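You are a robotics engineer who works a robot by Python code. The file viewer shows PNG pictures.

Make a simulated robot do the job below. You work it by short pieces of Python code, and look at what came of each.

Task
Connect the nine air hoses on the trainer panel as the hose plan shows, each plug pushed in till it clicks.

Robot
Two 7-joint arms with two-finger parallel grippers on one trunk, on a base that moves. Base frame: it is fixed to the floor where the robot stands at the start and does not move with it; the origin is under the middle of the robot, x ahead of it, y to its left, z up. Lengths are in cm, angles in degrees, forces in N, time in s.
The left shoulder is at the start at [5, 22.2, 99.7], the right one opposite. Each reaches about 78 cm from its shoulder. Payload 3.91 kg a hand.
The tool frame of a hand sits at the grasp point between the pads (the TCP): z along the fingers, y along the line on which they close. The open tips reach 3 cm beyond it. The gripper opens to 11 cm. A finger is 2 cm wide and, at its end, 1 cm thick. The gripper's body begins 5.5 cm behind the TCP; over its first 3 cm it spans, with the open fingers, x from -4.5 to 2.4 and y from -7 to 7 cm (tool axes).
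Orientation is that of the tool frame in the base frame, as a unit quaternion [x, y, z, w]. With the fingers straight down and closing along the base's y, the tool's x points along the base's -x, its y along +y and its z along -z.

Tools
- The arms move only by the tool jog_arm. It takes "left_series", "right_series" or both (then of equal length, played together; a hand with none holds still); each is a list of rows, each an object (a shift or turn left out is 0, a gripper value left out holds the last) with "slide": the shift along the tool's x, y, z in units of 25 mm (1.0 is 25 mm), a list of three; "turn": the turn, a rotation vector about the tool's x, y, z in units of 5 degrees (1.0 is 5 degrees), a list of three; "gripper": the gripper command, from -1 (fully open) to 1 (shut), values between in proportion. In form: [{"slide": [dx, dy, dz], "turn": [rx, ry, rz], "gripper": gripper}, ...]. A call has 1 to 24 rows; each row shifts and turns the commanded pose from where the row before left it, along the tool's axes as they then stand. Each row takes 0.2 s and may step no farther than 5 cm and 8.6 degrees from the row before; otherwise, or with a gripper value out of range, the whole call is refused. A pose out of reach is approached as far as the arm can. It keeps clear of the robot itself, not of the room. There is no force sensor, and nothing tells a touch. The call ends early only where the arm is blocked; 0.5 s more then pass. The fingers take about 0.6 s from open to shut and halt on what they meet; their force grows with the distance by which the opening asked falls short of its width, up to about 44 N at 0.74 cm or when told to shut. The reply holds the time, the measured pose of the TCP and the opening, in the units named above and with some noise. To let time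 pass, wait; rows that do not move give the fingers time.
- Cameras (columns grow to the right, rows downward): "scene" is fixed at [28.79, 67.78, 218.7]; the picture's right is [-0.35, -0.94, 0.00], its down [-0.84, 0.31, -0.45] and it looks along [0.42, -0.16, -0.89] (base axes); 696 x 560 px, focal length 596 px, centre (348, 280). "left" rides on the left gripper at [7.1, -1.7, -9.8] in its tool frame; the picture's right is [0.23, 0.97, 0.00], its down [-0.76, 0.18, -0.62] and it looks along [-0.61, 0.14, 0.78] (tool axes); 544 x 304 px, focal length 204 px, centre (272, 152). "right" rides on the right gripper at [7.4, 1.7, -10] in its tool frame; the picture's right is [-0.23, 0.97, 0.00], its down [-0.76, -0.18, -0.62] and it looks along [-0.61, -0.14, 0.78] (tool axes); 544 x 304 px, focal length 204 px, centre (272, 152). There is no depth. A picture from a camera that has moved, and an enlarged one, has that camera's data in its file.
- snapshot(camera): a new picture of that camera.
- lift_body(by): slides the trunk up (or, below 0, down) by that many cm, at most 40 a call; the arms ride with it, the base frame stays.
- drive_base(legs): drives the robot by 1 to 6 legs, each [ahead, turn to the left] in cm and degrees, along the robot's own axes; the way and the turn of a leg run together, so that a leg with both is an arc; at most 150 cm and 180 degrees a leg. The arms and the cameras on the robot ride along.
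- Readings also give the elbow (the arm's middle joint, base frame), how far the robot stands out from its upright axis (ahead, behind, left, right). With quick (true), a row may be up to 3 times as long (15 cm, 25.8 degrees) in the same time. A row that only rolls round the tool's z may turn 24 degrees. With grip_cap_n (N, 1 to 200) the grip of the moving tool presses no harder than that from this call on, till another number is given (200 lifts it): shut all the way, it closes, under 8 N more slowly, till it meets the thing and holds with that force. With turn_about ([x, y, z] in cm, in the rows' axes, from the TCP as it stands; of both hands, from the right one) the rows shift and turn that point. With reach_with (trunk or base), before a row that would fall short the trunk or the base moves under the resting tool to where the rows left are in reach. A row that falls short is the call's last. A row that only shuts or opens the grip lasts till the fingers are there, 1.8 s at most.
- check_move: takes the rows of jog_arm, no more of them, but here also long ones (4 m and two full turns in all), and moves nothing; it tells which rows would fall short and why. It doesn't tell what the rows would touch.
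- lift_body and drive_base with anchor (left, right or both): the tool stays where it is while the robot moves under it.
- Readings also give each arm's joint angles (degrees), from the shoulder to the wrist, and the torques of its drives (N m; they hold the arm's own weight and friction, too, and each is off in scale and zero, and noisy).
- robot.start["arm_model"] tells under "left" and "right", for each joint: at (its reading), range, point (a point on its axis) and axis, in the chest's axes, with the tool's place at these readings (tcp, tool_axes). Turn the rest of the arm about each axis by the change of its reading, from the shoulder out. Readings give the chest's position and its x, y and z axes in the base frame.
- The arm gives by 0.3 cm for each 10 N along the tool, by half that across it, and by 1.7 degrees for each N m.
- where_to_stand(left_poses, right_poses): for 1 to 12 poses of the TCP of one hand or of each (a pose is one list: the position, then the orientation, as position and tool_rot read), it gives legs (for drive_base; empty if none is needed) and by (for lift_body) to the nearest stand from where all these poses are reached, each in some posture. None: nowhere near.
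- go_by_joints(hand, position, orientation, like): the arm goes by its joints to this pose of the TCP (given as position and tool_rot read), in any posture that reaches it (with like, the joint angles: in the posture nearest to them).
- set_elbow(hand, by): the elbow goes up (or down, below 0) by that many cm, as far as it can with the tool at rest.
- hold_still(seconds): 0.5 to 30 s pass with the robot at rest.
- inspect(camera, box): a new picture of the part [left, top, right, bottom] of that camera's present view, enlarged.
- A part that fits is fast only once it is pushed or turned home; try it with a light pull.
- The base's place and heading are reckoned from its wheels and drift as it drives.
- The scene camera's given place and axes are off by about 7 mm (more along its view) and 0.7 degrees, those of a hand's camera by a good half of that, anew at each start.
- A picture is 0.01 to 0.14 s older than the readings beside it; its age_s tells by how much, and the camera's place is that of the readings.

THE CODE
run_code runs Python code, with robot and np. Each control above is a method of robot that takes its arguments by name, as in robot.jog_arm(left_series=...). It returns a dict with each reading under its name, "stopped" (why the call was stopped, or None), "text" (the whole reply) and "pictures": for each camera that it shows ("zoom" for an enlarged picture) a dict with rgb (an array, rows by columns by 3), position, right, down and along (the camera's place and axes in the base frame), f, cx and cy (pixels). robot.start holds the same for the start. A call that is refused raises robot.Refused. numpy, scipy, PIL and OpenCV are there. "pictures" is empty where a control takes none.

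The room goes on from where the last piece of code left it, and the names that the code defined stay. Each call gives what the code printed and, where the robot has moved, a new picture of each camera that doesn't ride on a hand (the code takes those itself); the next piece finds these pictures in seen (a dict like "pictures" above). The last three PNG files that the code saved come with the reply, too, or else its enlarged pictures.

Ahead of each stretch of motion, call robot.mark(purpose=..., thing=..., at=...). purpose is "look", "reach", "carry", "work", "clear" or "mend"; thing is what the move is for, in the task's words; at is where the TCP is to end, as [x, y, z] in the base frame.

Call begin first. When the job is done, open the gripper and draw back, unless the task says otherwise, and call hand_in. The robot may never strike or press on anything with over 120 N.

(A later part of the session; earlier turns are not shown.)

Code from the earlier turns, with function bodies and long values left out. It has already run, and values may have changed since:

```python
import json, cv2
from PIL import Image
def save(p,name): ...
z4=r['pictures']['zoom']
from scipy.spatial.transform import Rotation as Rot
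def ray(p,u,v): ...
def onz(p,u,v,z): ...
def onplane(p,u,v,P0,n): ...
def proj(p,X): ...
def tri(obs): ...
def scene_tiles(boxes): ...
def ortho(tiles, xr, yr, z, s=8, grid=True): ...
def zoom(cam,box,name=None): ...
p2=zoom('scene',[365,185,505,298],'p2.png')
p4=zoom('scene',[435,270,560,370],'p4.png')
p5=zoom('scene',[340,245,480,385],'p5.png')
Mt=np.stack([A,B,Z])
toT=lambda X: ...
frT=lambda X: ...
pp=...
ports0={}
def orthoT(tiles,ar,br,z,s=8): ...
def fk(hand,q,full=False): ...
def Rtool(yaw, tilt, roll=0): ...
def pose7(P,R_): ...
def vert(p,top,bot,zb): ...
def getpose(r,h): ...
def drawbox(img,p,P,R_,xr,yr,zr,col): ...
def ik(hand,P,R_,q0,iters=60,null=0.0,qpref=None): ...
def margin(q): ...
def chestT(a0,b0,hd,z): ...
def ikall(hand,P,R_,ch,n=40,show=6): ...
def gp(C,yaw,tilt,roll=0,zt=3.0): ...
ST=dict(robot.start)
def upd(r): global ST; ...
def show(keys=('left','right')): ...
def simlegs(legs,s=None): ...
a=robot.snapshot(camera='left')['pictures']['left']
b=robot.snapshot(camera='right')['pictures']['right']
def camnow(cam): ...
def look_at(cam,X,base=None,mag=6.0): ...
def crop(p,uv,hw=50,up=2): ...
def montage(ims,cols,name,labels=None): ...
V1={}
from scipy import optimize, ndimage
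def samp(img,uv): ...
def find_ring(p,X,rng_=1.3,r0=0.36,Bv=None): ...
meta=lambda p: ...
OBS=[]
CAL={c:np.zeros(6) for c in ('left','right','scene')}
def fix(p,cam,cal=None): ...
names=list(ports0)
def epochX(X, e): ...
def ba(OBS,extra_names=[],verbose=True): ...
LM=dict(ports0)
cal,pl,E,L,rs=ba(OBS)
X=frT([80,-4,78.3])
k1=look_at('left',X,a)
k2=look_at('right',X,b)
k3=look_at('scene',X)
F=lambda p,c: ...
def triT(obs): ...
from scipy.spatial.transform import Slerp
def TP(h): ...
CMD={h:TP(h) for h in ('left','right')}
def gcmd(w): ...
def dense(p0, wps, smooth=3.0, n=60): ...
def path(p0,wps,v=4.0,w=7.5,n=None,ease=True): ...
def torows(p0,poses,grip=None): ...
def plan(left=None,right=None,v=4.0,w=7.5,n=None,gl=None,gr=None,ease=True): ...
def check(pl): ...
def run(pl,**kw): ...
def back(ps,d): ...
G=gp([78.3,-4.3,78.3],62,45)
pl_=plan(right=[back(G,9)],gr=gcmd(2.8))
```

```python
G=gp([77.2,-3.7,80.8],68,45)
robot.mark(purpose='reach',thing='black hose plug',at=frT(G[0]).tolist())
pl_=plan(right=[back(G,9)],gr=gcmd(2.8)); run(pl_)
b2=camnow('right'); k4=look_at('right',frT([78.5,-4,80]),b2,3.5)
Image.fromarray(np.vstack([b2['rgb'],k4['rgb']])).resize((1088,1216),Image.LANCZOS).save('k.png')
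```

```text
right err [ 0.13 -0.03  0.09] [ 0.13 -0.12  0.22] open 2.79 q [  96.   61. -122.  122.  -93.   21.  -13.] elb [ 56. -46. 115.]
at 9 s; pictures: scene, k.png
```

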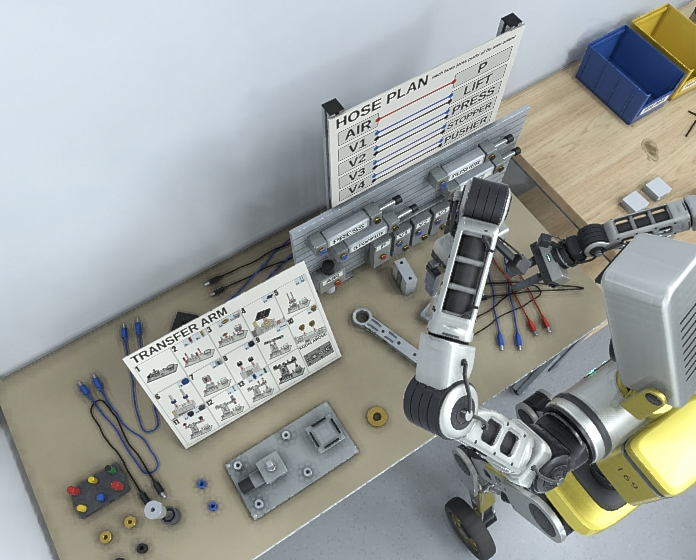

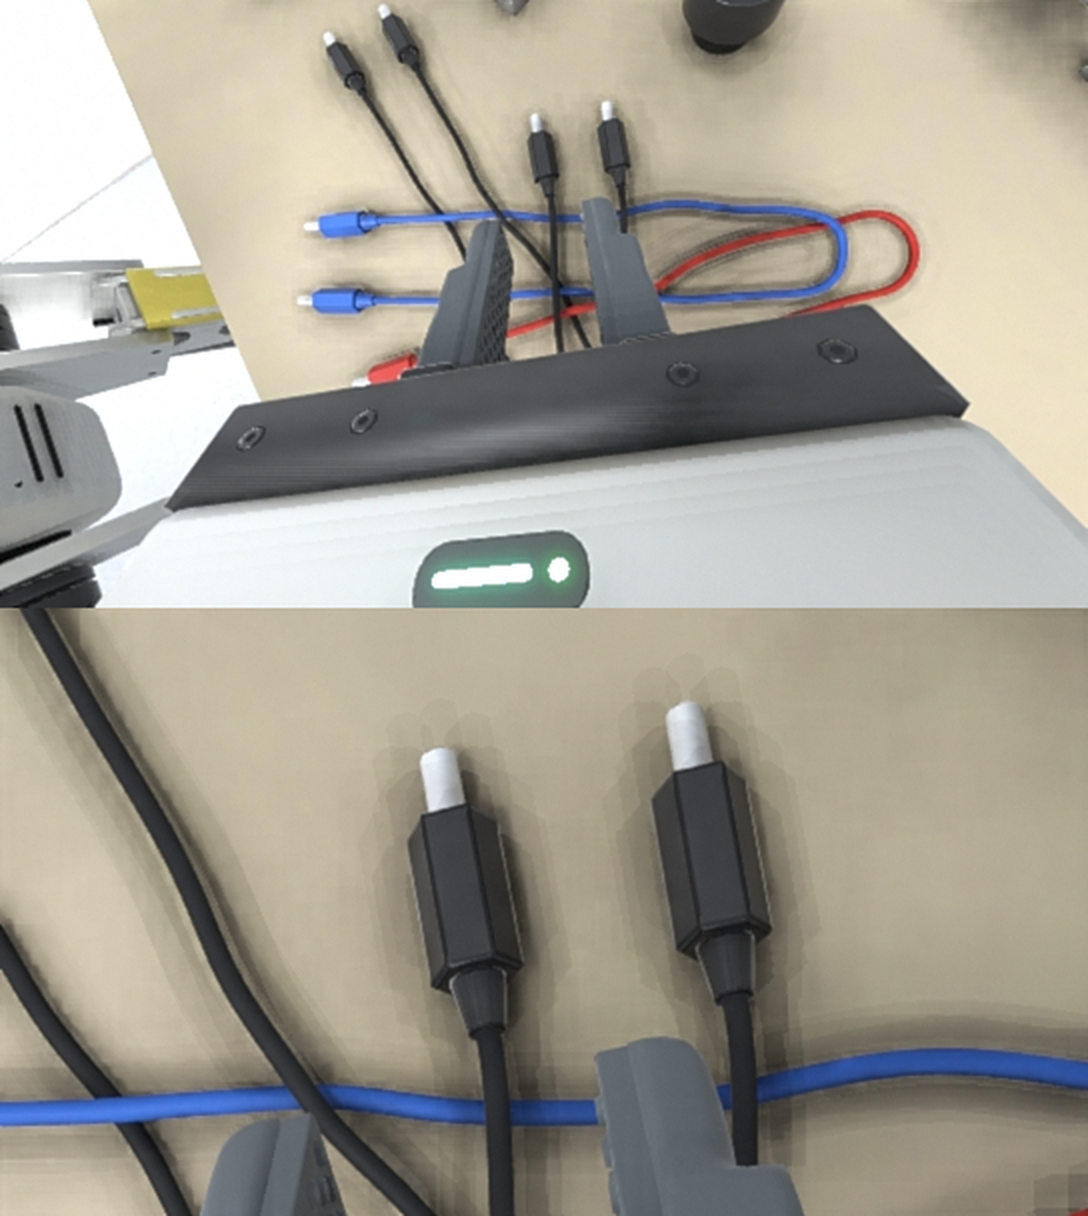

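```python
DIM=np.array([0.3,1.3,0.78,2.6,0.45,0.3,0.8]) # tip r, tip len, hex R, body len, relief r0, r1, relief len
def plugR(x): return Rot.from_euler('ZYX',[x[3],-x[4],x[5]],degrees=True).as_matrix()
def plugparts(D):
    c=lambda s,r,n:np.stack([np.full(n,s),r*np.cos(np.arange(n)*2*np.pi/n),r*np.sin(np.arange(n)*2*np.pi/n)],1)
    return [np.vstack([c(0,D[0],24),c(D[1]-0.08,D[0],24),c(D[1],D[0]-0.07,24)]),
            np.vstack([c(0,D[2]-0.06,6),c(-0.05,D[2],6),c(-D[3]+0.05,D[2],6),c(-D[3],D[2]-0.06,6)]),
            np.vstack([c(-D[3],D[4],16),c(-D[3]-D[6],D[5],16)])]
def plugpts(x,D): 
    R_=plugR(x); return [frT(v@R_.T+x[:3]) for v in plugparts(D)]   # x in table frame; x[:3]= centre of the body's front face
def fingerpolys(p,occ):
    out=[]
    for (P,R_,w) in occ:
        for s in (1,-1):
            v=np.array([[xx,s*yy,zz] for xx in(-1.08,1.08) for yy,zz in((w/2-.05,3.08),(w/2+1.05,3.08),(w/2-.05,0.5),(w/2+1.1,0.5))])
            v2=np.array([[xx,s*yy,zz] for xx in(-1.15,1.15) for yy,zz in((w/2-.05,0.6),(w/2+1.6,0.6),(w/2-.05,-5.5),(w/2+2.2,-5.5))])
            v3=np.array([[xx,yy,zz] for xx in(-2.4,2.4) for yy in(-6,6) for zz in (-5.4,-7)])
            for vv in (v,v2,v3):
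                W=frT(vv@R_.T+P)
                if ((W-p['position'])@p['along']).min()>0.5: out.append(cv2.convexHull(proj(p,W).astype(np.float32)))
    return out
def edgepts(p,x,D,occ=None,step=5):
    parts=plugpts(x,D); uvs=[proj(p,v) for v in parts]; hs=[cv2.convexHull(u.astype(np.float32),returnPoints=False)[:,0] for u in uvs]
    polys=[u[h].astype(np.float32) for u,h in zip(uvs,hs)]; fp=fingerpolys(p,occ) if occ else []
    H,W=p['rgb'].shape[:2]; out=[]
    for k,(u,h) in enumerate(zip(uvs,hs)):
        cen=u[h].mean(0); acc=0
        for i,j in zip(h,np.roll(h,-1)):
            Ln=np.linalg.norm(u[j]-u[i])
            if Ln<1e-6: continue
            nrm=np.array([(u[j]-u[i])[1],-(u[j]-u[i])[0]])/Ln
            if nrm@(u[i]-cen)<0: nrm=-nrm
            while acc<Ln:
                f=acc/Ln; q=u[i]*(1-f)+u[j]*f; acc+=step; t=(float(q[0]),float(q[1]))
                if not(4<q[0]<W-4 and 4<q[1]<H-4): continue
                if any(cv2.pointPolygonTest(polys[m],t,True)>-2 for m in range(3) if m!=k): continue
                if any(cv2.pointPolygonTest(f_,t,True)>-3 for f_ in fp): continue
                if k==2 and min(i,j)>=16: continue
                out.append((k,i,j,f,q,nrm))
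            acc-=Ln
    return out
def fitplug(views,x0,D=None,free=range(6),fitD=False,prior=None,rs=(10,6,4,2.5,2,2),verbose=True):
    D=(DIM if D is None else D).copy(); x=np.array(x0,float); free=list(free)
    ims=[ndimage.gaussian_filter(v[0]['rgb'].astype(float),(0.7,0.7,0)) for v in views]
    for r_ in rs:
        M=[]
        for (p,occ),im in zip(views,ims):
            scl=p['f']/np.linalg.norm(frT(x[:3])-p['position']) # px per cm
            ep=edgepts(p,x,D,occ,step=max(2,scl*0.07))
            if not ep: continue
            q=np.array([e[4] for e in ep]); n=np.array([e[5] for e in ep]); rr=max(r_*scl/60,1.5); ts=np.arange(-rr,rr+.01,0.25)
            pts=q[:,None]+ts[None,:,None]*n[:,None]
            g=np.sqrt(sum((samp(im[...,c],pts+0.7*n[:,None])-samp(im[...,c],pts-0.7*n[:,None]))**2 for c in range(3)))
            gw=g*np.exp(-0.5*(ts/rr)**2); i=gw.argmax(1); gm=g[np.arange(len(i)),i]
            M.append((p,np.array([e[:4] for e in ep]),pts[np.arange(len(i)),i],n,np.clip(gm/40,0,1)*(gm>8)*(i>0)*(i<len(ts)-1)))
        def res(v):
            xx=x.copy(); xx[free]=v[:len(free)]; DD=v[len(free):] if fitD else D
            parts=plugpts(xx,DD); offs=np.cumsum([0]+[len(a_) for a_ in parts]); V=np.vstack(parts); out=[]
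            for p,e,t,n,w in M:
                k=e[:,0].astype(int); X=V[offs[k]+e[:,1].astype(int)]*(1-e[:,3:4])+V[offs[k]+e[:,2].astype(int)]*e[:,3:4]
                out.append(((proj(p,X)-t)*n).sum(1)*w)
            if prior is not None: out.append(np.asarray(prior(xx)))
            out.append((xx-np.array(x0))/np.array([2,2,2,30,20,40]))
            if fitD: out.append((DD-DIM)/0.2)
            return np.concatenate(out)
        o=optimize.least_squares(res,np.r_[x[free],D if fitD else []],loss='cauchy',f_scale=max(0.7,r_/3))
        x[free]=o.x[:len(free)]
        if fitD: D=o.x[len(free):]
    sd=np.sqrt(np.diag(np.linalg.pinv(o.jac.T@o.jac)))
    if verbose: print('fit',x,'sd',sd[:len(free)],'med',np.round(np.median(np.abs(o.fun)),2),'n',[int((m[4]>0).sum()) for m in M], D if fitD else '')
    return x,D
def drawplug(p,x,D=None,occ=None,hw=None,up=2,extra=()):
    D=DIM if D is None else D
    c=proj(p,frT(x[:3]-plugR(x)[:,0]*0.8)); scl=p['f']/np.linalg.norm(frT(x[:3])-p['position']); hw_=hw or int(scl*3.2); up=400/(2*hw_)
    M=np.array([[up,0,(hw_-c[0]+0.5)*up-0.5],[0,up,(hw_-c[1]+0.5)*up-0.5]],float); im=cv2.warpAffine(p['rgb'],M,(400,400),flags=cv2.INTER_CUBIC)
    for e in edgepts(p,x,D,occ,step=max(2,scl*0.1)): cv2.circle(im,tuple(np.int32(((e[4]-c+hw_)*up-0.5)*16)),14,(0,255,0),-1,cv2.LINE_AA,4)
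    for X in extra: cv2.drawMarker(im,tuple(np.int32((proj(p,frT(X))-c+hw_)*up)),(255,0,255),0,10,1)
    return im
k5=look_at('right',frT([77.3,-3.3,80]),b2,4.5); k6=look_at('right',frT([80.8,-5,80]),b2,4.5)
print(triT([(F(k1,'left'),313,139),(F(k2,'right'),328,114),(F(k4,'right'),219,72)]))
print(triT([(F(k1,'left'),206,73),(F(k2,'right'),239,101),(F(k4,'right'),243,211)]))
print(triT([(F(p4,'scene'),208,168),(F(k4,'right'),219,72)]),triT([(F(k1,'left'),313,139),(F(k4,'right'),219,72)]),triT([(F(k2,'right'),328,114),(F(k4,'right'),219,72)]))
```

```text
(array([78.21, -1.21, 80.53]), [array([0.3, 2.2]), array([0. , 1.1]), array([-3.2,  3.2])])
(array([76.53, -5.58, 80.74]), [array([0.8, 0.7]), array([-0.2,  1.6]), array([-2.3,  1.9])])
(array([78.27, -1.27, 80.65]), [array([-0.9, -1.1]), array([-1.5,  1.5])]) (array([78.24, -1.21, 80.54]), [array([0.1, 2.8]), array([-2.6,  2.6])]) (array([78.27, -1.17, 80.46]), [array([0.6, 1.8]), array([-1.8,  2.5])])
at 9 s; pictures: 096_zoom.png, 097_zoom.png
```

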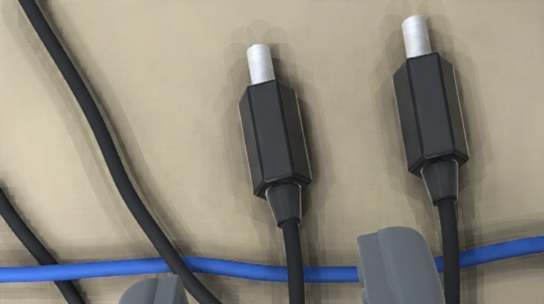

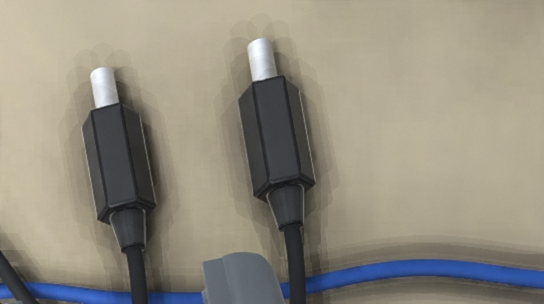

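```python
occR=[(*TP('right'),ST['right_opening'])]
xa,D1=fitplug([(F(k5,'right'),occR),(F(k1,'left'),None),(F(k2,'right'),None),(F(p4,'scene'),None)],[77.8,-2.4,80.6,68,0,0],fitD=True)
xb,D2=fitplug([(F(k6,'right'),occR),(F(k1,'left'),None),(F(k2,'right'),None),(F(p4,'scene'),None)],[81.2,-4.05,80.6,66,0,0],fitD=True)
montage([drawplug(F(k5,'right'),xa,D1,occR),drawplug(F(k1,'left'),xa,D1),drawplug(F(p4,'scene'),xa,D1)],3,'k.png')
P2,P5,Z4=F(p2,'scene'),F(p5,'scene'),F(z4,'scene')
print('block',vert(P2,(210,490),(197,545),80), vert(P2,(261,467),(245,523),80))
print('pinbase',vert(P5,(432,300),(426,322),80))
print('pin1',vert(P5,(448,187),(424,278),83.4))
print('pin2',vert(P5,(497,131),(467,225),83.4))
for uv in [(146,379),(197,359),(261,467),(210,490)]: print(toT(onz(P2,*uv,86.4)))
```

```text
fit [77.88 -2.3  80.37 68.69 -0.64 -3.28] sd [0.01 0.02 0.01 0.13 0.52 1.13] med 0.22 n [140, 128, 97, 95] [0.29 1.1  0.71 2.75 0.43 0.26 0.79]
fit [81.29 -4.02 80.5  67.36  1.95 -0.79] sd [0.01 0.01 0.02 0.17 0.71 1.38] med 0.23 n [152, 116, 90, 92] [0.29 1.17 0.71 2.54 0.42 0.28 0.8 ]
block (array([88.96, 12.23, 80.  ]), array([88.9 , 12.18, 86.48])) (array([88.63,  9.4 , 80.  ]), array([88.54,  9.31, 86.55]))
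pinbase (array([78.65, 11.89, 80.  ]), array([78.71, 11.93, 83.49]))
pin1 (array([80.19, 11.44, 83.4 ]), array([80.39, 11.6 , 96.26]))
pin2 (array([81.62,  7.04, 83.4 ]), array([81.71,  7.1 , 96.31]))
[95.84 11.22 86.4 ]
[95.37  8.36 86.4 ]
[88.59  9.25 86.4 ]
[88.93 12.15 86.4 ]
at 9 s; pictures: k.png
```

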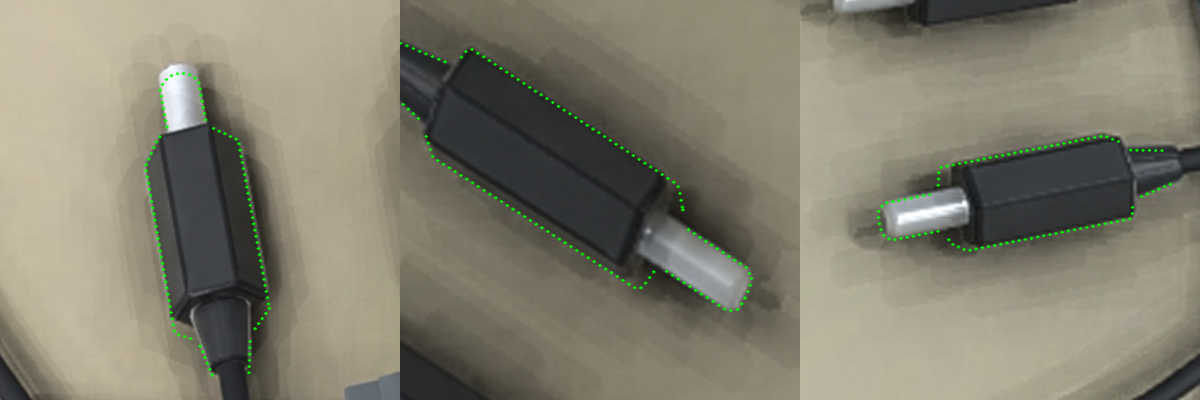

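```python
def fit_shift(views,x0,D,it=3):
    # shape from several views, each with its own small image shift
    x=np.array(x0,float); vs=[(dict(p),o) for p,o in views]
    for k in range(it):
        for p,o in vs:
            xs,_=fitplug([(p,o)],x,D,free=[0,1,2],prior=lambda xx:[30*np.dot(frT(xx[:3]-x[:3]),p['along'])],verbose=False)
            c=lambda y:frT(y[:3]-plugR(y)[:,0]*0.8); d=proj(p,c(xs))-proj(p,c(x)); p['cx']+=d[0];p['cy']+=d[1]
        global DIM
        DIM=D.copy(); x,D=fitplug(vs,x,D,free=[3,4,5],fitD=True,rs=(4,3,2,2),verbose=(k==it-1))
    return x,D,vs
DIM=np.array([0.29,1.25,0.71,2.55,0.43,0.27,0.8])
vA=[(F(k5,'right'),occR),(F(k1,'left'),None),(F(k2,'right'),None),(F(p4,'scene'),None)]
xa,D1,vsa=fit_shift(vA,[77.8,-2.4,80.55,68.5,0,0],DIM.copy())
vB=[(F(k6,'right'),occR)]+vA[1:]
xb,D2,vsb=fit_shift(vB,[81.25,-4.05,80.55,67,0,0],DIM.copy())
montage([drawplug(vsa[0][0],xa,D1,occR),drawplug(vsa[1][0],xa,D1),drawplug(vsa[3][0],xa,D1)],3,'k.png')
bl=look_at('left',frT([90,10,86]),None,3.5)
Image.fromarray(bl['rgb']).resize((1088,608),Image.LANCZOS).save('bl.png')
```

```text
fit [77.8  -2.4  80.55 68.61 -1.15 -4.33] sd [0.08 0.31 0.99] med 0.01 n [147, 131, 96, 107] [0.29 1.24 0.71 2.54 0.41 0.28 0.8 ]
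fit [81.25 -4.05 80.55 67.06  0.19 -0.93] sd [0.1  0.43 1.23] med 0.24 n [153, 126, 94, 102] [0.29 1.23 0.71 2.55 0.41 0.28 0.8 ]
at 9 s; pictures: k.png, bl.png
```

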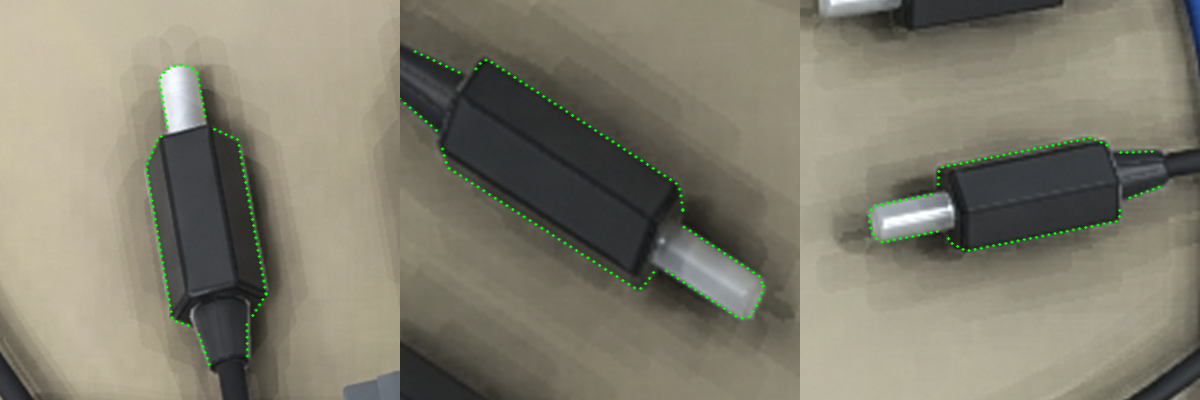

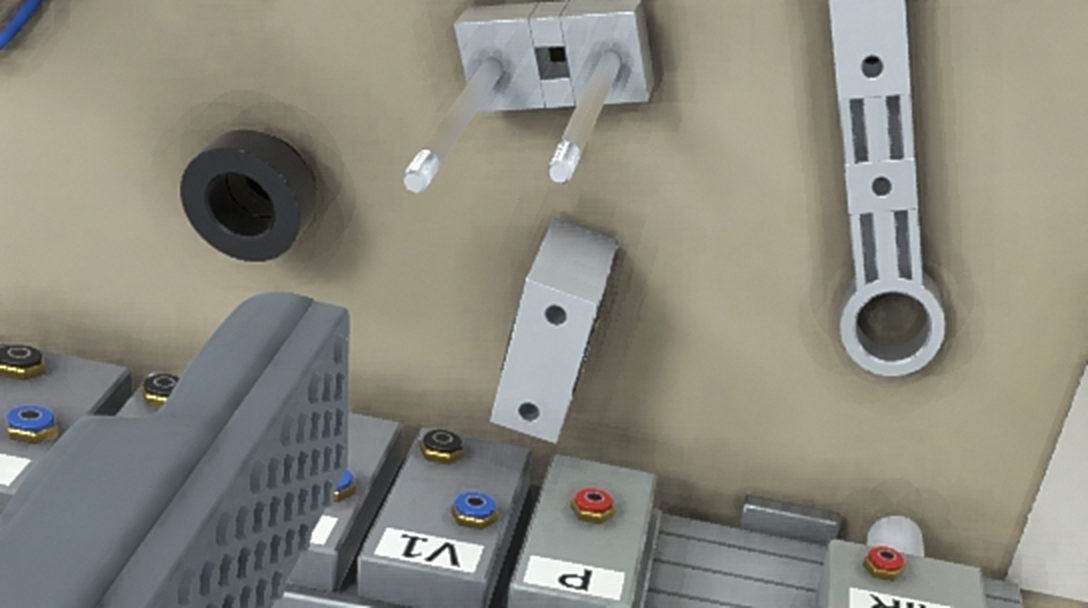

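```python
DIM=np.array([0.29,1.24,0.71,2.55,0.41,0.28,0.8])
raw=[k5,k1,k2,p4]; cams=['right','left','right','scene']
EX={}
for nm_,x,vs,rw in (('Ka1',xa,vsa,[k5,k1,k2,p4]),('Ka2',xb,vsb,[k6,k1,k2,p4])):
    c=x[:3]-plugR(x)[:,0]*0.8; EX[nm_]=c
    for (p,o),r0,cam in zip(vs,rw,cams): OBS.append((cam,0 if cam=='scene' else 1,nm_,meta(r0),proj(p,frT(c))))
for nm_,ul,us,ps in (('blkFL',(556,442),(146,379),p2),('blkFR',(491,421),(197,359),p2),('blkNR',(527,279),(261,467),p2),('blkNL',(595,302),(210,490),p2),('blkH1',(528,411),(182,385),p2),('blkH2',(555,315),(225,461),p2),('pin2',(416,181),(408,462),p2),('pin1',(561,172),(347,531),p2),('bush',(241,204),(435,368),p2)):
    X,e=triT([(F(bl,'left'),ul[0]/2,ul[1]/2),(F(ps,'scene'),*us)]); print(nm_,X,e); EX[nm_]=X
    if nm_[:4]=='blkH' or nm_=='bush':
        OBS.append(('left',1,nm_,meta(bl),np.array(ul)/2+.25)); OBS.append(('scene',0,nm_,meta(ps),np.array(us)+.5))
LM.update(EX); XN=['Ka1','Ka2','blkH1','blkH2','bush']
cal,pl,E,L,rs=ba(OBS,XN)
```

```text
blkFL [95.73 11.31 86.61] [array([-0.2,  0.2]), array([-0. ,  0.4])]
blkFR [95.25  8.48 86.72] [array([ 0., -0.]), array([ 0. , -0.1])]
blkNR [88.36  9.48 86.94] [array([-0.3,  0.4]), array([0.1, 0.8])]
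blkNL [88.82 12.26 86.68] [array([-0.1,  0.2]), array([0.1, 0.3])]
blkH1 [94.43 10.   86.69] [array([-0.1,  0.1]), array([-0. ,  0.2])]
blkH2 [89.69 10.73 86.8 ] [array([-0.1,  0.1]), array([0. , 0.2])]
pin2 [81.83  6.9  95.58] [array([-0.2,  0.4]), array([0.1, 0.7])]
pin1 [80.46 11.49 95.69] [array([-0.3,  0.8]), array([0.4, 1.1])]
bush [89.23 -2.75 83.76] [array([-0.3,  0.3]), array([-0.1,  0.7])]
rms 0.14445059136768348 plane [97.48  0.  ] 0.28450206589289745 E {}
left [ 0.02 -0.15 -0.34 -0.17  0.33  0.14] [0.19 0.16 0.27 0.13 0.19 0.19]
right [ 0.13  0.2   0.42  0.25  0.   -0.04] [0.15 0.14 0.27 0.14 0.17 0.19]
scene [-0.37 -0.1  -0.33 -0.16  0.44  0.45] [0.39 0.3  0.49 0.11 0.13 0.22]
AIR [97.62 26.92 87.64] [0.24 0.26 0.38]
P [97.55 13.48 87.65] [0.22 0.21 0.39]
PRESSb [ 97.63  30.64 107.03] [0.25 0.27 0.31]
PRESSk [ 97.56  16.3  107.03] [0.23 0.22 0.31]
STOPb [97.61 25.14 99.08] [0.24 0.25 0.34]
STOPk [97.53 10.81 99.08] [0.22 0.2  0.34]
V1b [97.52  8.71 89.83] [0.22 0.19 0.37]
V1k [97.51  6.31 85.26] [0.22 0.19 0.39]
V2b [97.49  2.73 89.83] [0.22 0.18 0.37]
V2k [97.48  0.34 85.26] [0.22 0.17 0.39]
V3b [97.47 -3.24 89.83] [0.22 0.16 0.37]
V3k [97.45 -5.64 85.26] [0.22 0.16 0.39]
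V4b [97.43 -9.22 89.83] [0.22 0.15 0.37]
V4k [ 97.42 -11.62  85.26] [0.22 0.15 0.39]
PUSHb [ 97.47  -1.72 107.03] [0.22 0.16 0.31]
PUSHk [ 97.4  -16.08 107.03] [0.23 0.14 0.31]
LIFTb [97.44 -6.72 99.08] [0.22 0.15 0.34]
LIFTk [ 97.37 -21.07  99.08] [0.24 0.13 0.34]
Ka1 [77.58 -3.11 80.35] [0.14 0.13 0.39]
Ka2 [81.01 -4.78 80.35] [0.16 0.12 0.4 ]
blkH1 [94.51 10.14 86.63] [0.23 0.21 0.44]
blkH2 [89.77 10.87 86.72] [0.21 0.2  0.44]
bush [89.26 -2.58 83.83] [0.24 0.22 0.55]
at 9 s; pictures: none, as the robot has not moved
```

```python
Pr,Rr=TP('right'); Pl,Rl=TP('left')
a3=camnow('left')
fr=[look_at('right',frT(Pr+Rr@[0,s*1.4,2]),b2,6) for s in (1,-1)]
fl=[look_at('left',frT(Pl+Rl@[0,s*5.5,2]),a3,6) for s in (1,-1)]
Image.fromarray(np.vstack([np.hstack([fr[0]['rgb'],fr[1]['rgb']]),np.hstack([fl[0]['rgb'],fl[1]['rgb']])])).save('f.png')
montage([crop(b,(195,140),25,12),crop(b,(358,103),25,12)],2,'f2.png')
```

```text
at 9 s; pictures: f.png, f2.png
```

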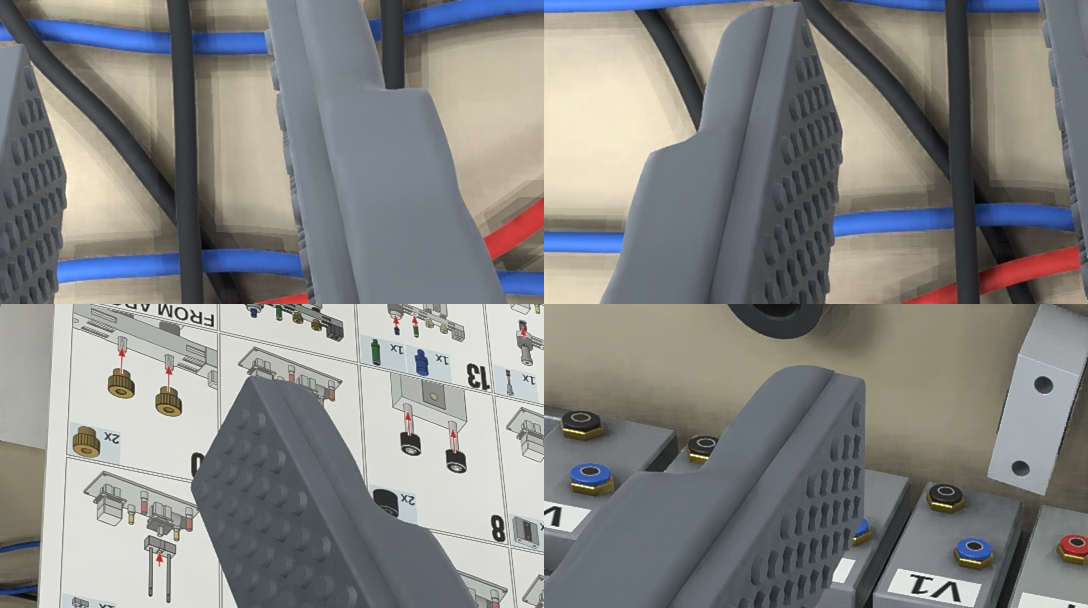

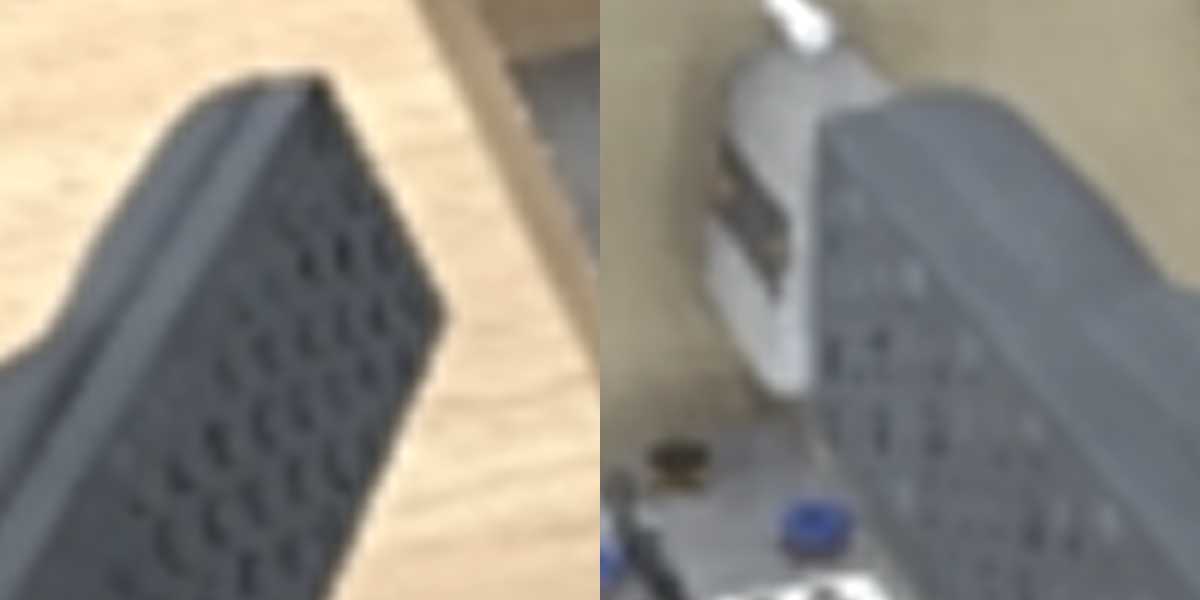

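```python
def toolcam(p,P,R_):
    q=meta(p); Pb,Rb=frT(P),Mt.T@R_
    q['position']=Rb.T@(np.array(p['position'])-Pb)
    for k in('right','down','along'): q[k]=Rb.T@np.array(p[k])
    return q
tcR=toolcam(b2,Pr,Rr); tcL=toolcam(a3,Pl,Rl); print(tcR,tcL)
def tz(tc,p): q=dict(tc); q.update(f=p['f'],cx=p['cx'],cy=p['cy']); return q
FO=[('right',tcR,(196.83,121.08),-10.99/2,1),('right',tcR,(207.25,141.0),-10.99/2,-1),('right',tcR,(351.17,88.0),10.99/2,1),('right',tcR,(350.5,113.0),10.99/2,-1),
('right',tz(tcR,fr[1]),(257,2),-2.79/2,1),('right',tz(tcR,fr[1]),(298,133),-2.79/2,-1),('right',tz(tcR,k4),(298,222),2.79/2,1),
('left',tz(tcL,fl[0]),(248,72),11.02/2,1),('left',tz(tcL,fl[0]),(192,184),11.02/2,-1),('left',tz(tcL,fl[1]),(321,74),-11.02/2,1)]
for cam,tc,uv,y,sx in FO:
    q=fix(tc,cam,cal[cam]); print(cam,y,sx,onplane(q,*uv,[0,y,0],np.array([0,1.,0])),onz(q,*uv,3.0))
```

```text
{'position': array([ 7.44,  1.74, -9.89]), 'right': array([-0.23,  0.97, -0.  ]), 'down': array([-0.76, -0.18, -0.62]), 'along': array([-0.61, -0.14,  0.78]), 'f': 203.8, 'cx': 272.0, 'cy': 152.0, 'age_s': 0.023} {'position': array([ 7.16, -1.71, -9.89]), 'right': array([ 0.23,  0.97, -0.  ]), 'down': array([-0.76,  0.18, -0.62]), 'along': array([-0.61,  0.14,  0.78]), 'f': 203.8, 'cx': 272.0, 'cy': 152.0, 'age_s': 0.026}
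right -5.495 1 [ 0.8  -5.5   3.84] [ 1.18 -5.05  3.  ]
right -5.495 -1 [-1.08 -5.5   3.83] [-0.58 -5.05  3.  ]
right 5.495 1 [1.28 5.5  2.72] [1.15 5.58 3.  ]
right 5.495 -1 [-0.54  5.5   2.83] [-0.64  5.55  3.  ]
right -1.395 1 [ 0.65 -1.4   4.21] [ 1.2  -1.12  3.  ]
right -1.395 -1 [-1.3  -1.4   4.09] [-0.64 -1.15  3.  ]
right 1.395 1 [-16.74   1.4   42.23] [1.19 1.67 3.  ]
left 5.51 1 [0.59 5.51 3.23] [0.7  5.39 3.  ]
left 5.51 -1 [-1.25  5.51  3.15] [-1.15  5.43  3.  ]
left -5.51 1 [ 0.3  -5.51  3.9 ] [ 0.76 -5.27  3.  ]
at 9 s; pictures: none, as the robot has not moved
```

```python
FG=np.array([3.3,0.95,0.06])
def ba(OBS,extra_names=[],verbose=True):
    nm=names+list(extra_names); eps=sorted({o[1] for o in OBS if o[0]!='scene'}-{1})
    def unpack(x):
        cal={c:x[6*i:6*i+6] for i,c in enumerate(('left','right','scene'))}
        pl=x[18:23]; E={e:x[23+3*i:26+3*i] for i,e in enumerate(eps)}; L=x[23+3*len(eps):].reshape(-1,3)
        return cal,pl,E,dict(zip(nm,L))
    def res(x,det=False):
        cal,pl,E,L=unpack(x); out=[]
        for cam,e,k,p,uv in OBS:
            X=frT(L[k]); X=epochX(X,E[e]) if (cam!='scene' and e!=1) else X
            q=fix(p,cam,cal[cam]); dist=np.dot(X-q['position'],q['along'])
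            sig=np.hypot(0.5,p['f']*(np.hypot(0.015/dist,0.0005) if cam!='scene' else 0.0001))
            out.append((proj(q,X)-uv)/sig)
        for cam,tc,uv,y,sx in FO:
            out.append((proj(fix(tc,cam,cal[cam]),[sx*pl[3],y+np.sign(y)*pl[4],pl[2]])-uv)/(tc['f']*0.0022))
        if det: return np.array(out)
        out=list(np.ravel(out))
        for c in cal:
            s=(0.7,0.7) if c=='scene' else (0.3,0.3); out+=list(cal[c][:3]/s[0])+list(cal[c][3:]/s[1])
        out+=list((pl[2:]-[3.2,0.95,0.05])/[0.25,0.1,0.1])
        for e in E: out+=list(E[e]/np.array([3,3,2]))
        for k in names: out.append((L[k][0]-pl[0]-pl[1]*L[k][1])/0.01)
        for grp in (['V1b','V2b','V3b','V4b'],['V1k','V2k','V3k','V4k'],['STOPb','STOPk','LIFTb','LIFTk'],['PRESSb','PRESSk','PUSHb','PUSHk']):
            for k in grp[1:]: out.append((L[k][2]-L[grp[0]][2])/0.01)
        out.append((L['V1b'][1]-L['V4b'][1]-18)/0.03); out.append((L['V1k'][1]-L['V4k'][1]-18)/0.03)
        return np.array(out)
    x0=np.r_[CAL['left'],CAL['right'],CAL['scene'],97.5,0,FG,np.zeros(3*len(eps)),np.ravel([LM[k] for k in nm])]
    o=optimize.least_squares(res,x0,loss='soft_l1',f_scale=2)
    cal,pl,E,L=unpack(o.x); sd=np.sqrt(np.diag(np.linalg.inv(o.jac.T@o.jac)))
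    if verbose:
        print('rms',np.sqrt((res(o.x,True)**2).mean()),'plane',pl,sd[18:23],np.degrees(pl[1]),'E',E)
        for i,c in enumerate(cal): print(c,cal[c],sd[6*i:6*i+6])
        for k,s in zip(nm,sd[23+3*len(eps):].reshape(-1,3)):
            if verbose is True or k in verbose: print(k,L[k],s)
    return cal,pl,E,L,res(o.x,True)
cal,pl,E,L,rs=ba(OBS,XN); print(rs[-10:].ravel())
CAL.update(cal); LM.update(L); FG=pl[2:].copy()
```

```text
rms 0.250806450692805 plane [97.33 -0.    3.23  0.95  0.06] [0.06 0.   0.11 0.01 0.02] -0.031058677563121945 E {}
left [-0.09 -0.39 -0.91 -0.3   0.68 -0.12] [0.04 0.08 0.1  0.08 0.09 0.09]
right [-0.12  0.49  0.15  0.46  0.26 -0.31] [0.02 0.08 0.11 0.06 0.07 0.09]
scene [ 0.18  0.02 -1.17 -0.21  0.23  0.16] [0.21 0.19 0.24 0.08 0.09 0.11]
AIR [97.31 27.1  87.75] [0.09 0.08 0.12]
P [97.32 13.61 87.76] [0.07 0.07 0.13]
PRESSb [ 97.31  30.8  107.21] [0.09 0.08 0.11]
PRESSk [ 97.32  16.41 107.21] [0.07 0.06 0.11]
STOPb [97.32 25.3  99.23] [0.08 0.07 0.11]
STOPk [97.32 10.92 99.23] [0.06 0.06 0.11]
V1b [97.32  8.82 89.94] [0.06 0.06 0.12]
V1k [97.32  6.43 85.36] [0.06 0.07 0.12]
V2b [97.33  2.83 89.94] [0.06 0.07 0.12]
V2k [97.33  0.43 85.36] [0.06 0.07 0.12]
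V3b [97.33 -3.17 89.94] [0.06 0.07 0.12]
V3k [97.33 -5.56 85.36] [0.06 0.07 0.12]
V4b [97.33 -9.17 89.94] [0.06 0.06 0.12]
V4k [ 97.34 -11.56  85.36] [0.06 0.07 0.12]
PUSHb [ 97.33  -1.67 107.22] [0.06 0.06 0.11]
PUSHk [ 97.34 -16.07 107.22] [0.06 0.07 0.11]
LIFTb [97.33 -6.66 99.23] [0.06 0.06 0.11]
LIFTk [ 97.34 -21.06  99.23] [0.07 0.07 0.11]
Ka1 [77.36 -3.14 80.47] [0.03 0.05 0.11]
Ka2 [80.83 -4.8  80.45] [0.04 0.05 0.11]
blkH1 [94.29 10.24 86.74] [0.11 0.09 0.24]
blkH2 [89.54 10.93 86.8 ] [0.1  0.09 0.24]
bush [89.09 -2.54 83.94] [0.14 0.16 0.37]
[-0.24 -0.85  0.07  0.46 -0.21  0.12  0.57  0.41  0.08  0.23  0.18 -0.57 -0.4   0.75  0.71  0.16 -0.4  -1.03 -0.31 -0.22]
at 9 s; pictures: none, as the robot has not moved
```

```python
ZT=3.23; ZTAB=79.85
xa,_=fitplug([(F(k5,'right'),occR),(F(k1,'left'),None),(F(k2,'right'),None)],[77.65,-2.4,80.46,68.5,0,0])
def grasp_pose(x,tilt=45,back_=1.1,clear=0.03):
    d=np.array([np.cos(np.radians(x[3])),np.sin(np.radians(x[3])),0]); C=x[:3]-d*back_
    C[2]=ZTAB+clear+0.95*np.sin(np.radians(tilt))
    return gp(C,x[3],tilt,0,ZT)
G=grasp_pose(xa); print(G[0])
robot.mark(purpose='reach',thing='black hose plug',at=frT(G[0]).tolist())
run(plan(right=[back(G,2),G],v=2.2))
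b3=camnow('right'); k7=look_at('right',frT(xa[:3]),b3,4)
xa2,_=fitplug([(F(k7,'right'),[(*TP('right'),ST['right_opening'])])],xa,prior=lambda x:[(x[2]-80.46)/0.01,x[4]/0.3])
P,R_=TP('right'); print('plug in tool',R_.T@(xa2[:3]-P),R_.T@plugR(xa2)[:,0])
save(k7,'k.png')
```

```text
fit [77.65 -2.39 80.47 68.93 -0.58 -2.63] sd [0.   0.01 0.01 0.1  0.43 1.3 ] med 0.19 n [147, 131, 97] 
[76.43 -5.55 82.84]
right err [ 0.21  0.09 -0.01] [-0.02  0.01 -0.06] open 2.79 q [  82.   45. -117.  109. -112.   17.    5.] elb [ 62. -41. 110.]
fit [77.72 -2.52 81.11 70.   -7.7  10.26] sd [0.   0.02 0.06 0.14 0.86 3.57] med 0.23 n [135] 
plug in tool [ 1.   -0.05  3.43] [ 0.61 -0.02  0.8 ]
at 11 s; pictures: scene, k.png
```

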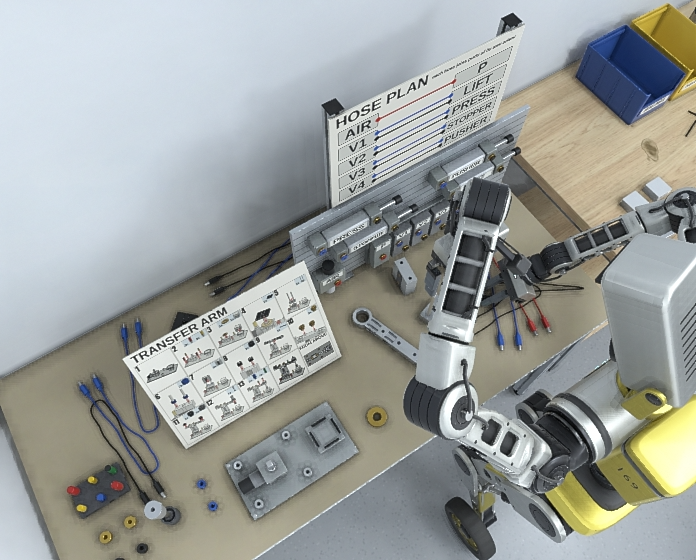

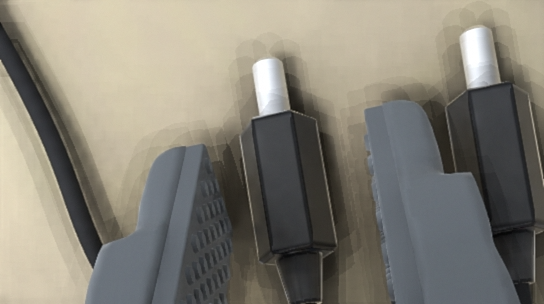

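```python
occ=[(*TP('right'),ST['right_opening'])]
k8=look_at('right',frT(xa[:3]-plugR(xa)[:,0]*1.0),b3,3.5)
x3,_=fitplug([(F(k8,'right'),occ)],xa*[1,1,1,1,0,0],free=[0,1,3,5])
x4,_=fitplug([(F(k8,'right'),occ)],xa*[1,1,1,1,0,0],free=[0,1,2,3,5])
x5,_=fitplug([(F(k8,'right'),occ),(F(k5,'right'),occR)],xa*[1,1,1,1,0,0])
montage([drawplug(F(k8,'right'),x_,None,occ) for x_ in (x3,x4,xa)],3,'k.png')
```

```text
fit [77.74 -2.27 80.47 68.83 -0.    3.23] sd [0.   0.01 0.1  2.67] med 0.04 n [148] 
fit [77.73 -2.46 80.91 69.18 -0.    2.6 ] sd [0.01 0.03 0.07 0.1  4.38] med 0.2 n [140] 
fit [77.72 -2.25 80.38 68.23  4.78  5.29] sd [0.   0.02 0.04 0.16 1.07 3.63] med 0.37 n [147, 135]
at 11 s; pictures: k.png
```

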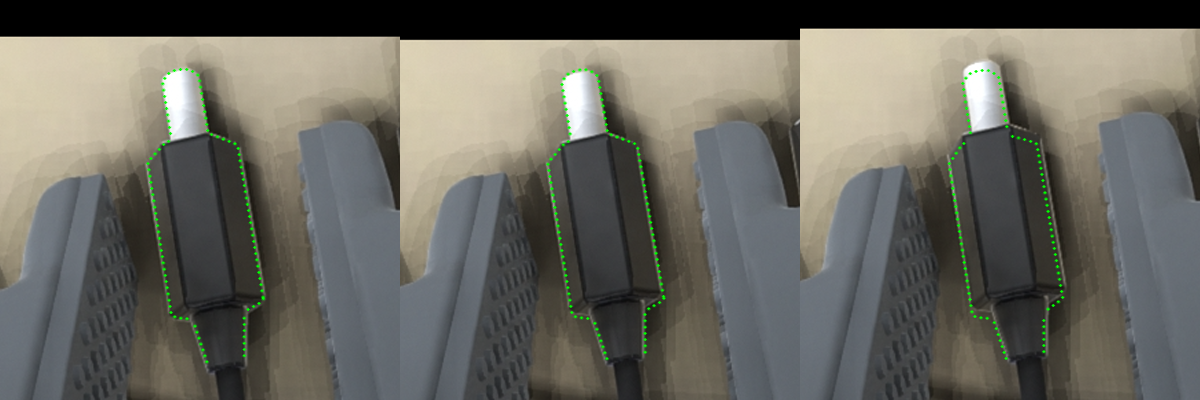

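```python
def grip(h,g,**kw):
    r=upd(robot.jog_arm(**{h+'_series':[{'gripper':g}]},**kw)); print(h,'opening',ST[h+'_opening']); return r
robot.mark(purpose='carry',thing='black hose',at=frT([68,-22,116]).tolist())
grip('right',1.0)
up=(G[0]+[0,-0.5,6],G[1])
W1=gp([68,-21,114],35,45,0,ZT)
pl_=plan(right=[up,W1],v=3.5); run(pl_)
s1=zoom('scene',[440,170,640,370],'s1.png')
a4=camnow('left'); b4=camnow('right'); kk=look_at('right',frT(TP('right')[0]+TP('right')[1]@[0.3,0,3.3]),b4,3.5)
Image.fromarray(np.vstack([np.hstack([a4['rgb'],b4['rgb']]),np.hstack([look_at('left',frT([76,-12,81]),a4,2.5)['rgb'],kk['rgb']])])).save('k.png')
```

```text
right opening 1.34
right err [-0.28 -0.11  0.07] [ 0.02 -0.01  0.08] open 1.34 q [128.  91. -84. 142. -71.  74.  22.] elb [ 41. -51. 116.]
at 14 s; pictures: scene, s1.png, k.png
```

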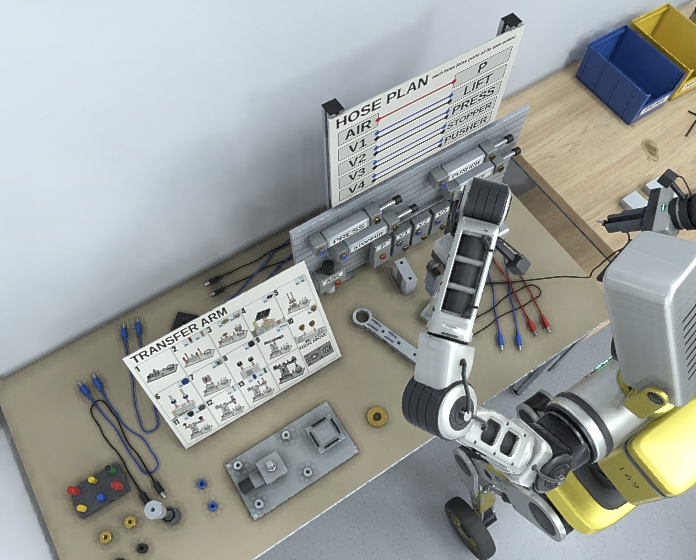

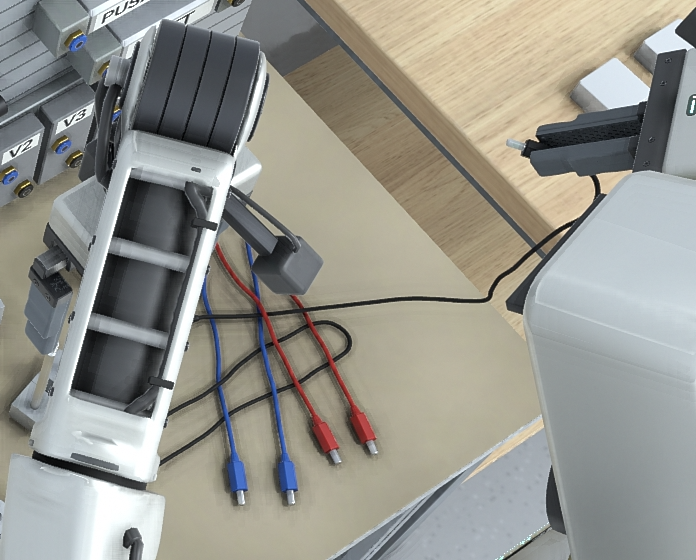

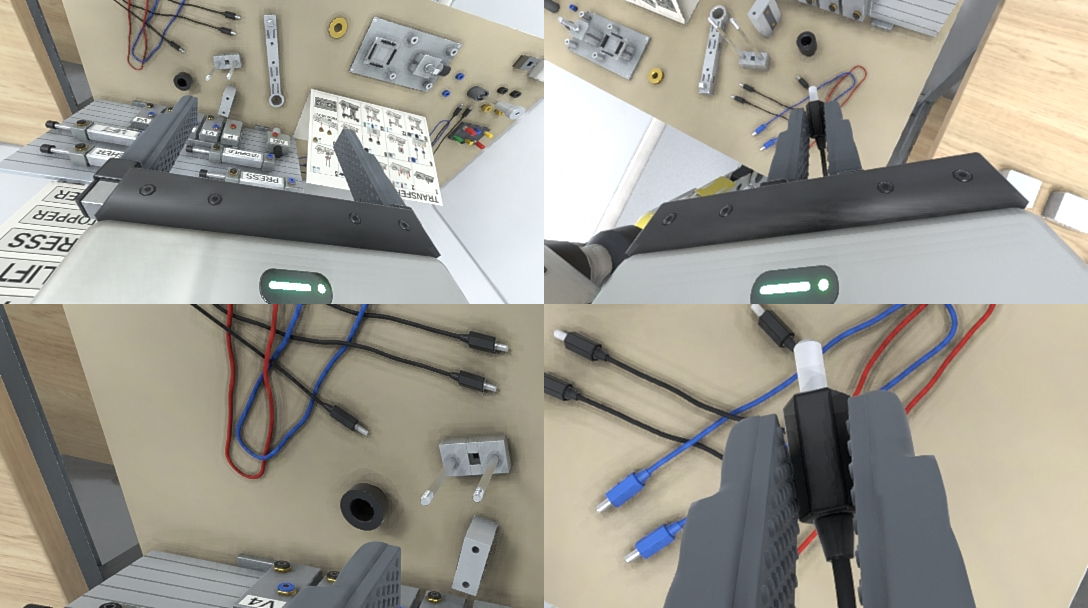

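```python
def Rcatch(d,h,tilt=45):
    # plug direction d; fingers come along horizontal heading h
    d=np.array(d,float);d/=np.linalg.norm(d); hv=np.array([np.cos(np.radians(h)),np.sin(np.radians(h)),0]); u=-(hv-d*(hv@d)); u/=np.linalg.norm(u); t=np.radians(tilt)
    z=d*np.sin(t)-u*np.cos(t); x=d*np.cos(t)+u*np.sin(t); return np.stack([x,np.cross(z,x),z],1)
def chest():
    return toT(ST['chest position']), Mt@np.array(ST['chest axes']).T
Rc=Rcatch([0,0,-1],-65); Lp=(np.array([66,-15,88.])-Rc[:,2]*(ZT+16),Rc)
print(Lp[0]); ikall('left',*Lp,chest(),show=4)
W2=gp([70,-22,131],20,45,0,ZT)
pl_=plan(right=[W2],left=[Lp],v=3.5,gl=gcmd(4.0)); check(pl_)
```

```text
[ 60.25  -2.68 101.6 ]
rows 12 left hand would fall short: row 10, 11, 12 (row 10: joint 4 at its end (1 is at the shoulder); short by 1.6 cm and 3.0 degrees; the last pose is in reach with the trunk moved by -10.0 cm; with reach_with the robot looks for a place from which the rows are in reach)
at 14 s; pictures: scene
```

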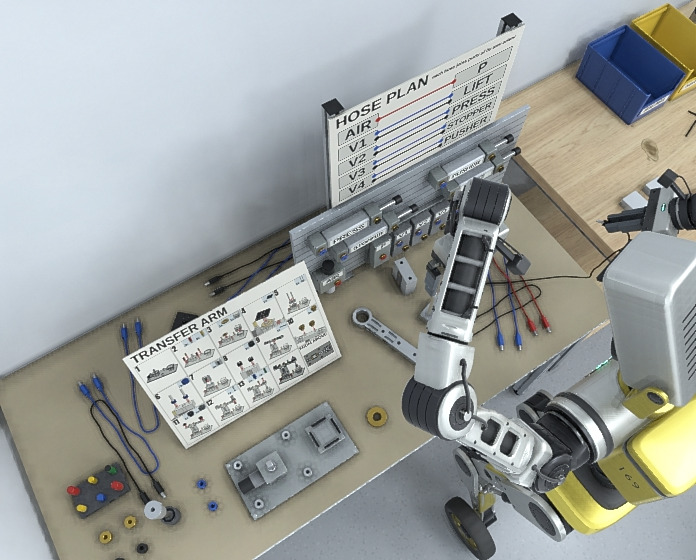

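```python
Rc=Rcatch([0,0,-1],-88); Lp=(np.array([71,-16,89.])-Rc[:,2]*(ZT+16),Rc)
pl_=plan(right=[W2],left=[Lp],v=3.5,gl=gcmd(4.0)); r=robot.check_move(**{h+'_series':x[1] for h,x in pl_.items()}); print(r['text'])
if 'every row' in r['text']:
    robot.mark(purpose='carry',thing='black hose',at=frT(W2[0]).tolist())
    run(pl_)
    s1=zoom('scene',[440,170,640,370],'s1.png')
    a4=camnow('left'); Image.fromarray(a4['rgb']).resize((1088,608),Image.LANCZOS).save('k.png')
```

```text
every row is in reach
left err [ 0.25 -0.13 -0.09] [ 0.17 -0.28 -0.  ] open 4.02 q [ 103.   36. -102.  119.  104.  -37.  -10.] elb [ 65.  39. 120.]
right err [0.05 0.05 0.06] [-0.13 -0.24 -0.4 ] open 1.34 q [147.  64. -81. 112. -68.  96.  38.] elb [ 47. -47. 127.]
at 18 s; pictures: scene, s1.png, k.png
```

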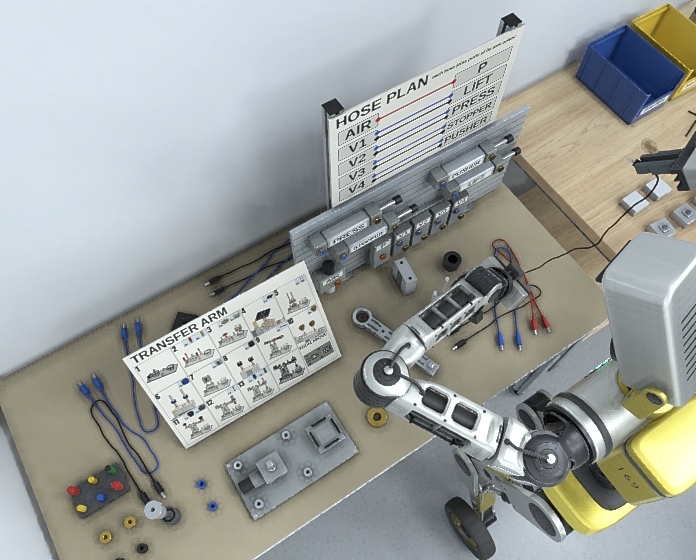

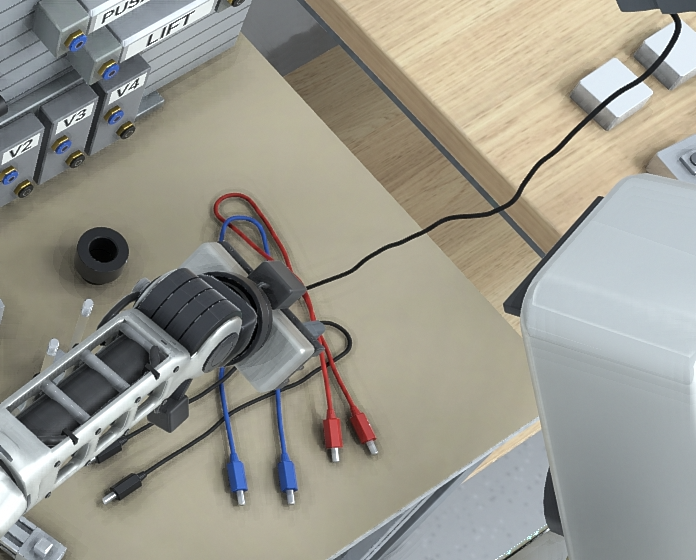

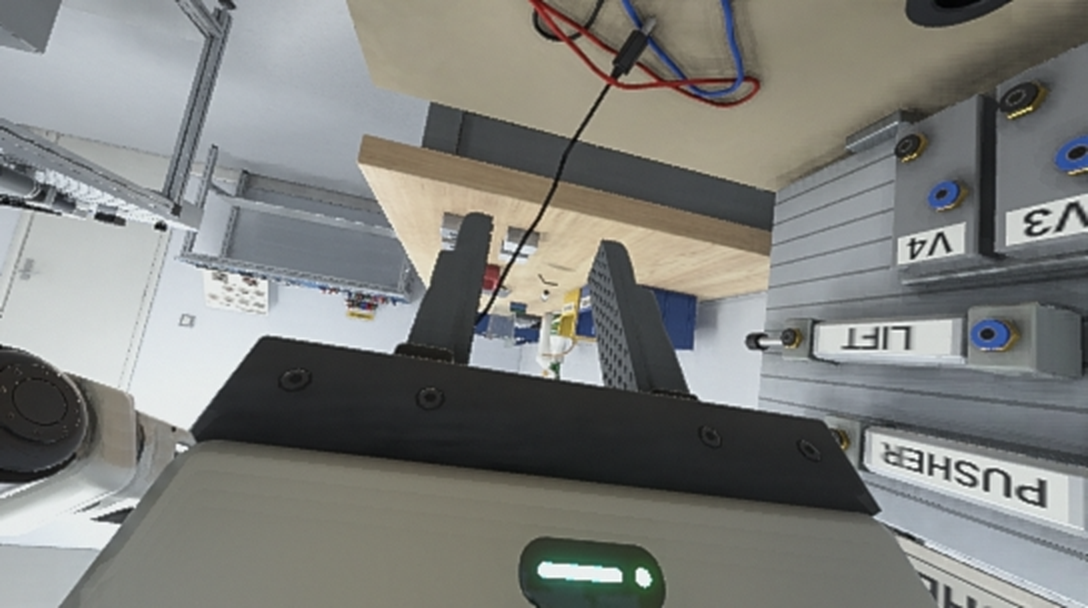

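```python
k9=zoom('left',[250,0,400,84]); Image.fromarray(k9['rgb']).resize((1088,608),Image.LANCZOS).save('k.png')
b4=camnow('right'); k10=look_at('right',frT([76,-15,82]),b4,4); Image.fromarray(k10['rgb']).resize((1088,608),Image.LANCZOS).save('k2.png')
```

```text
at 18 s; pictures: k.png, k2.png
```

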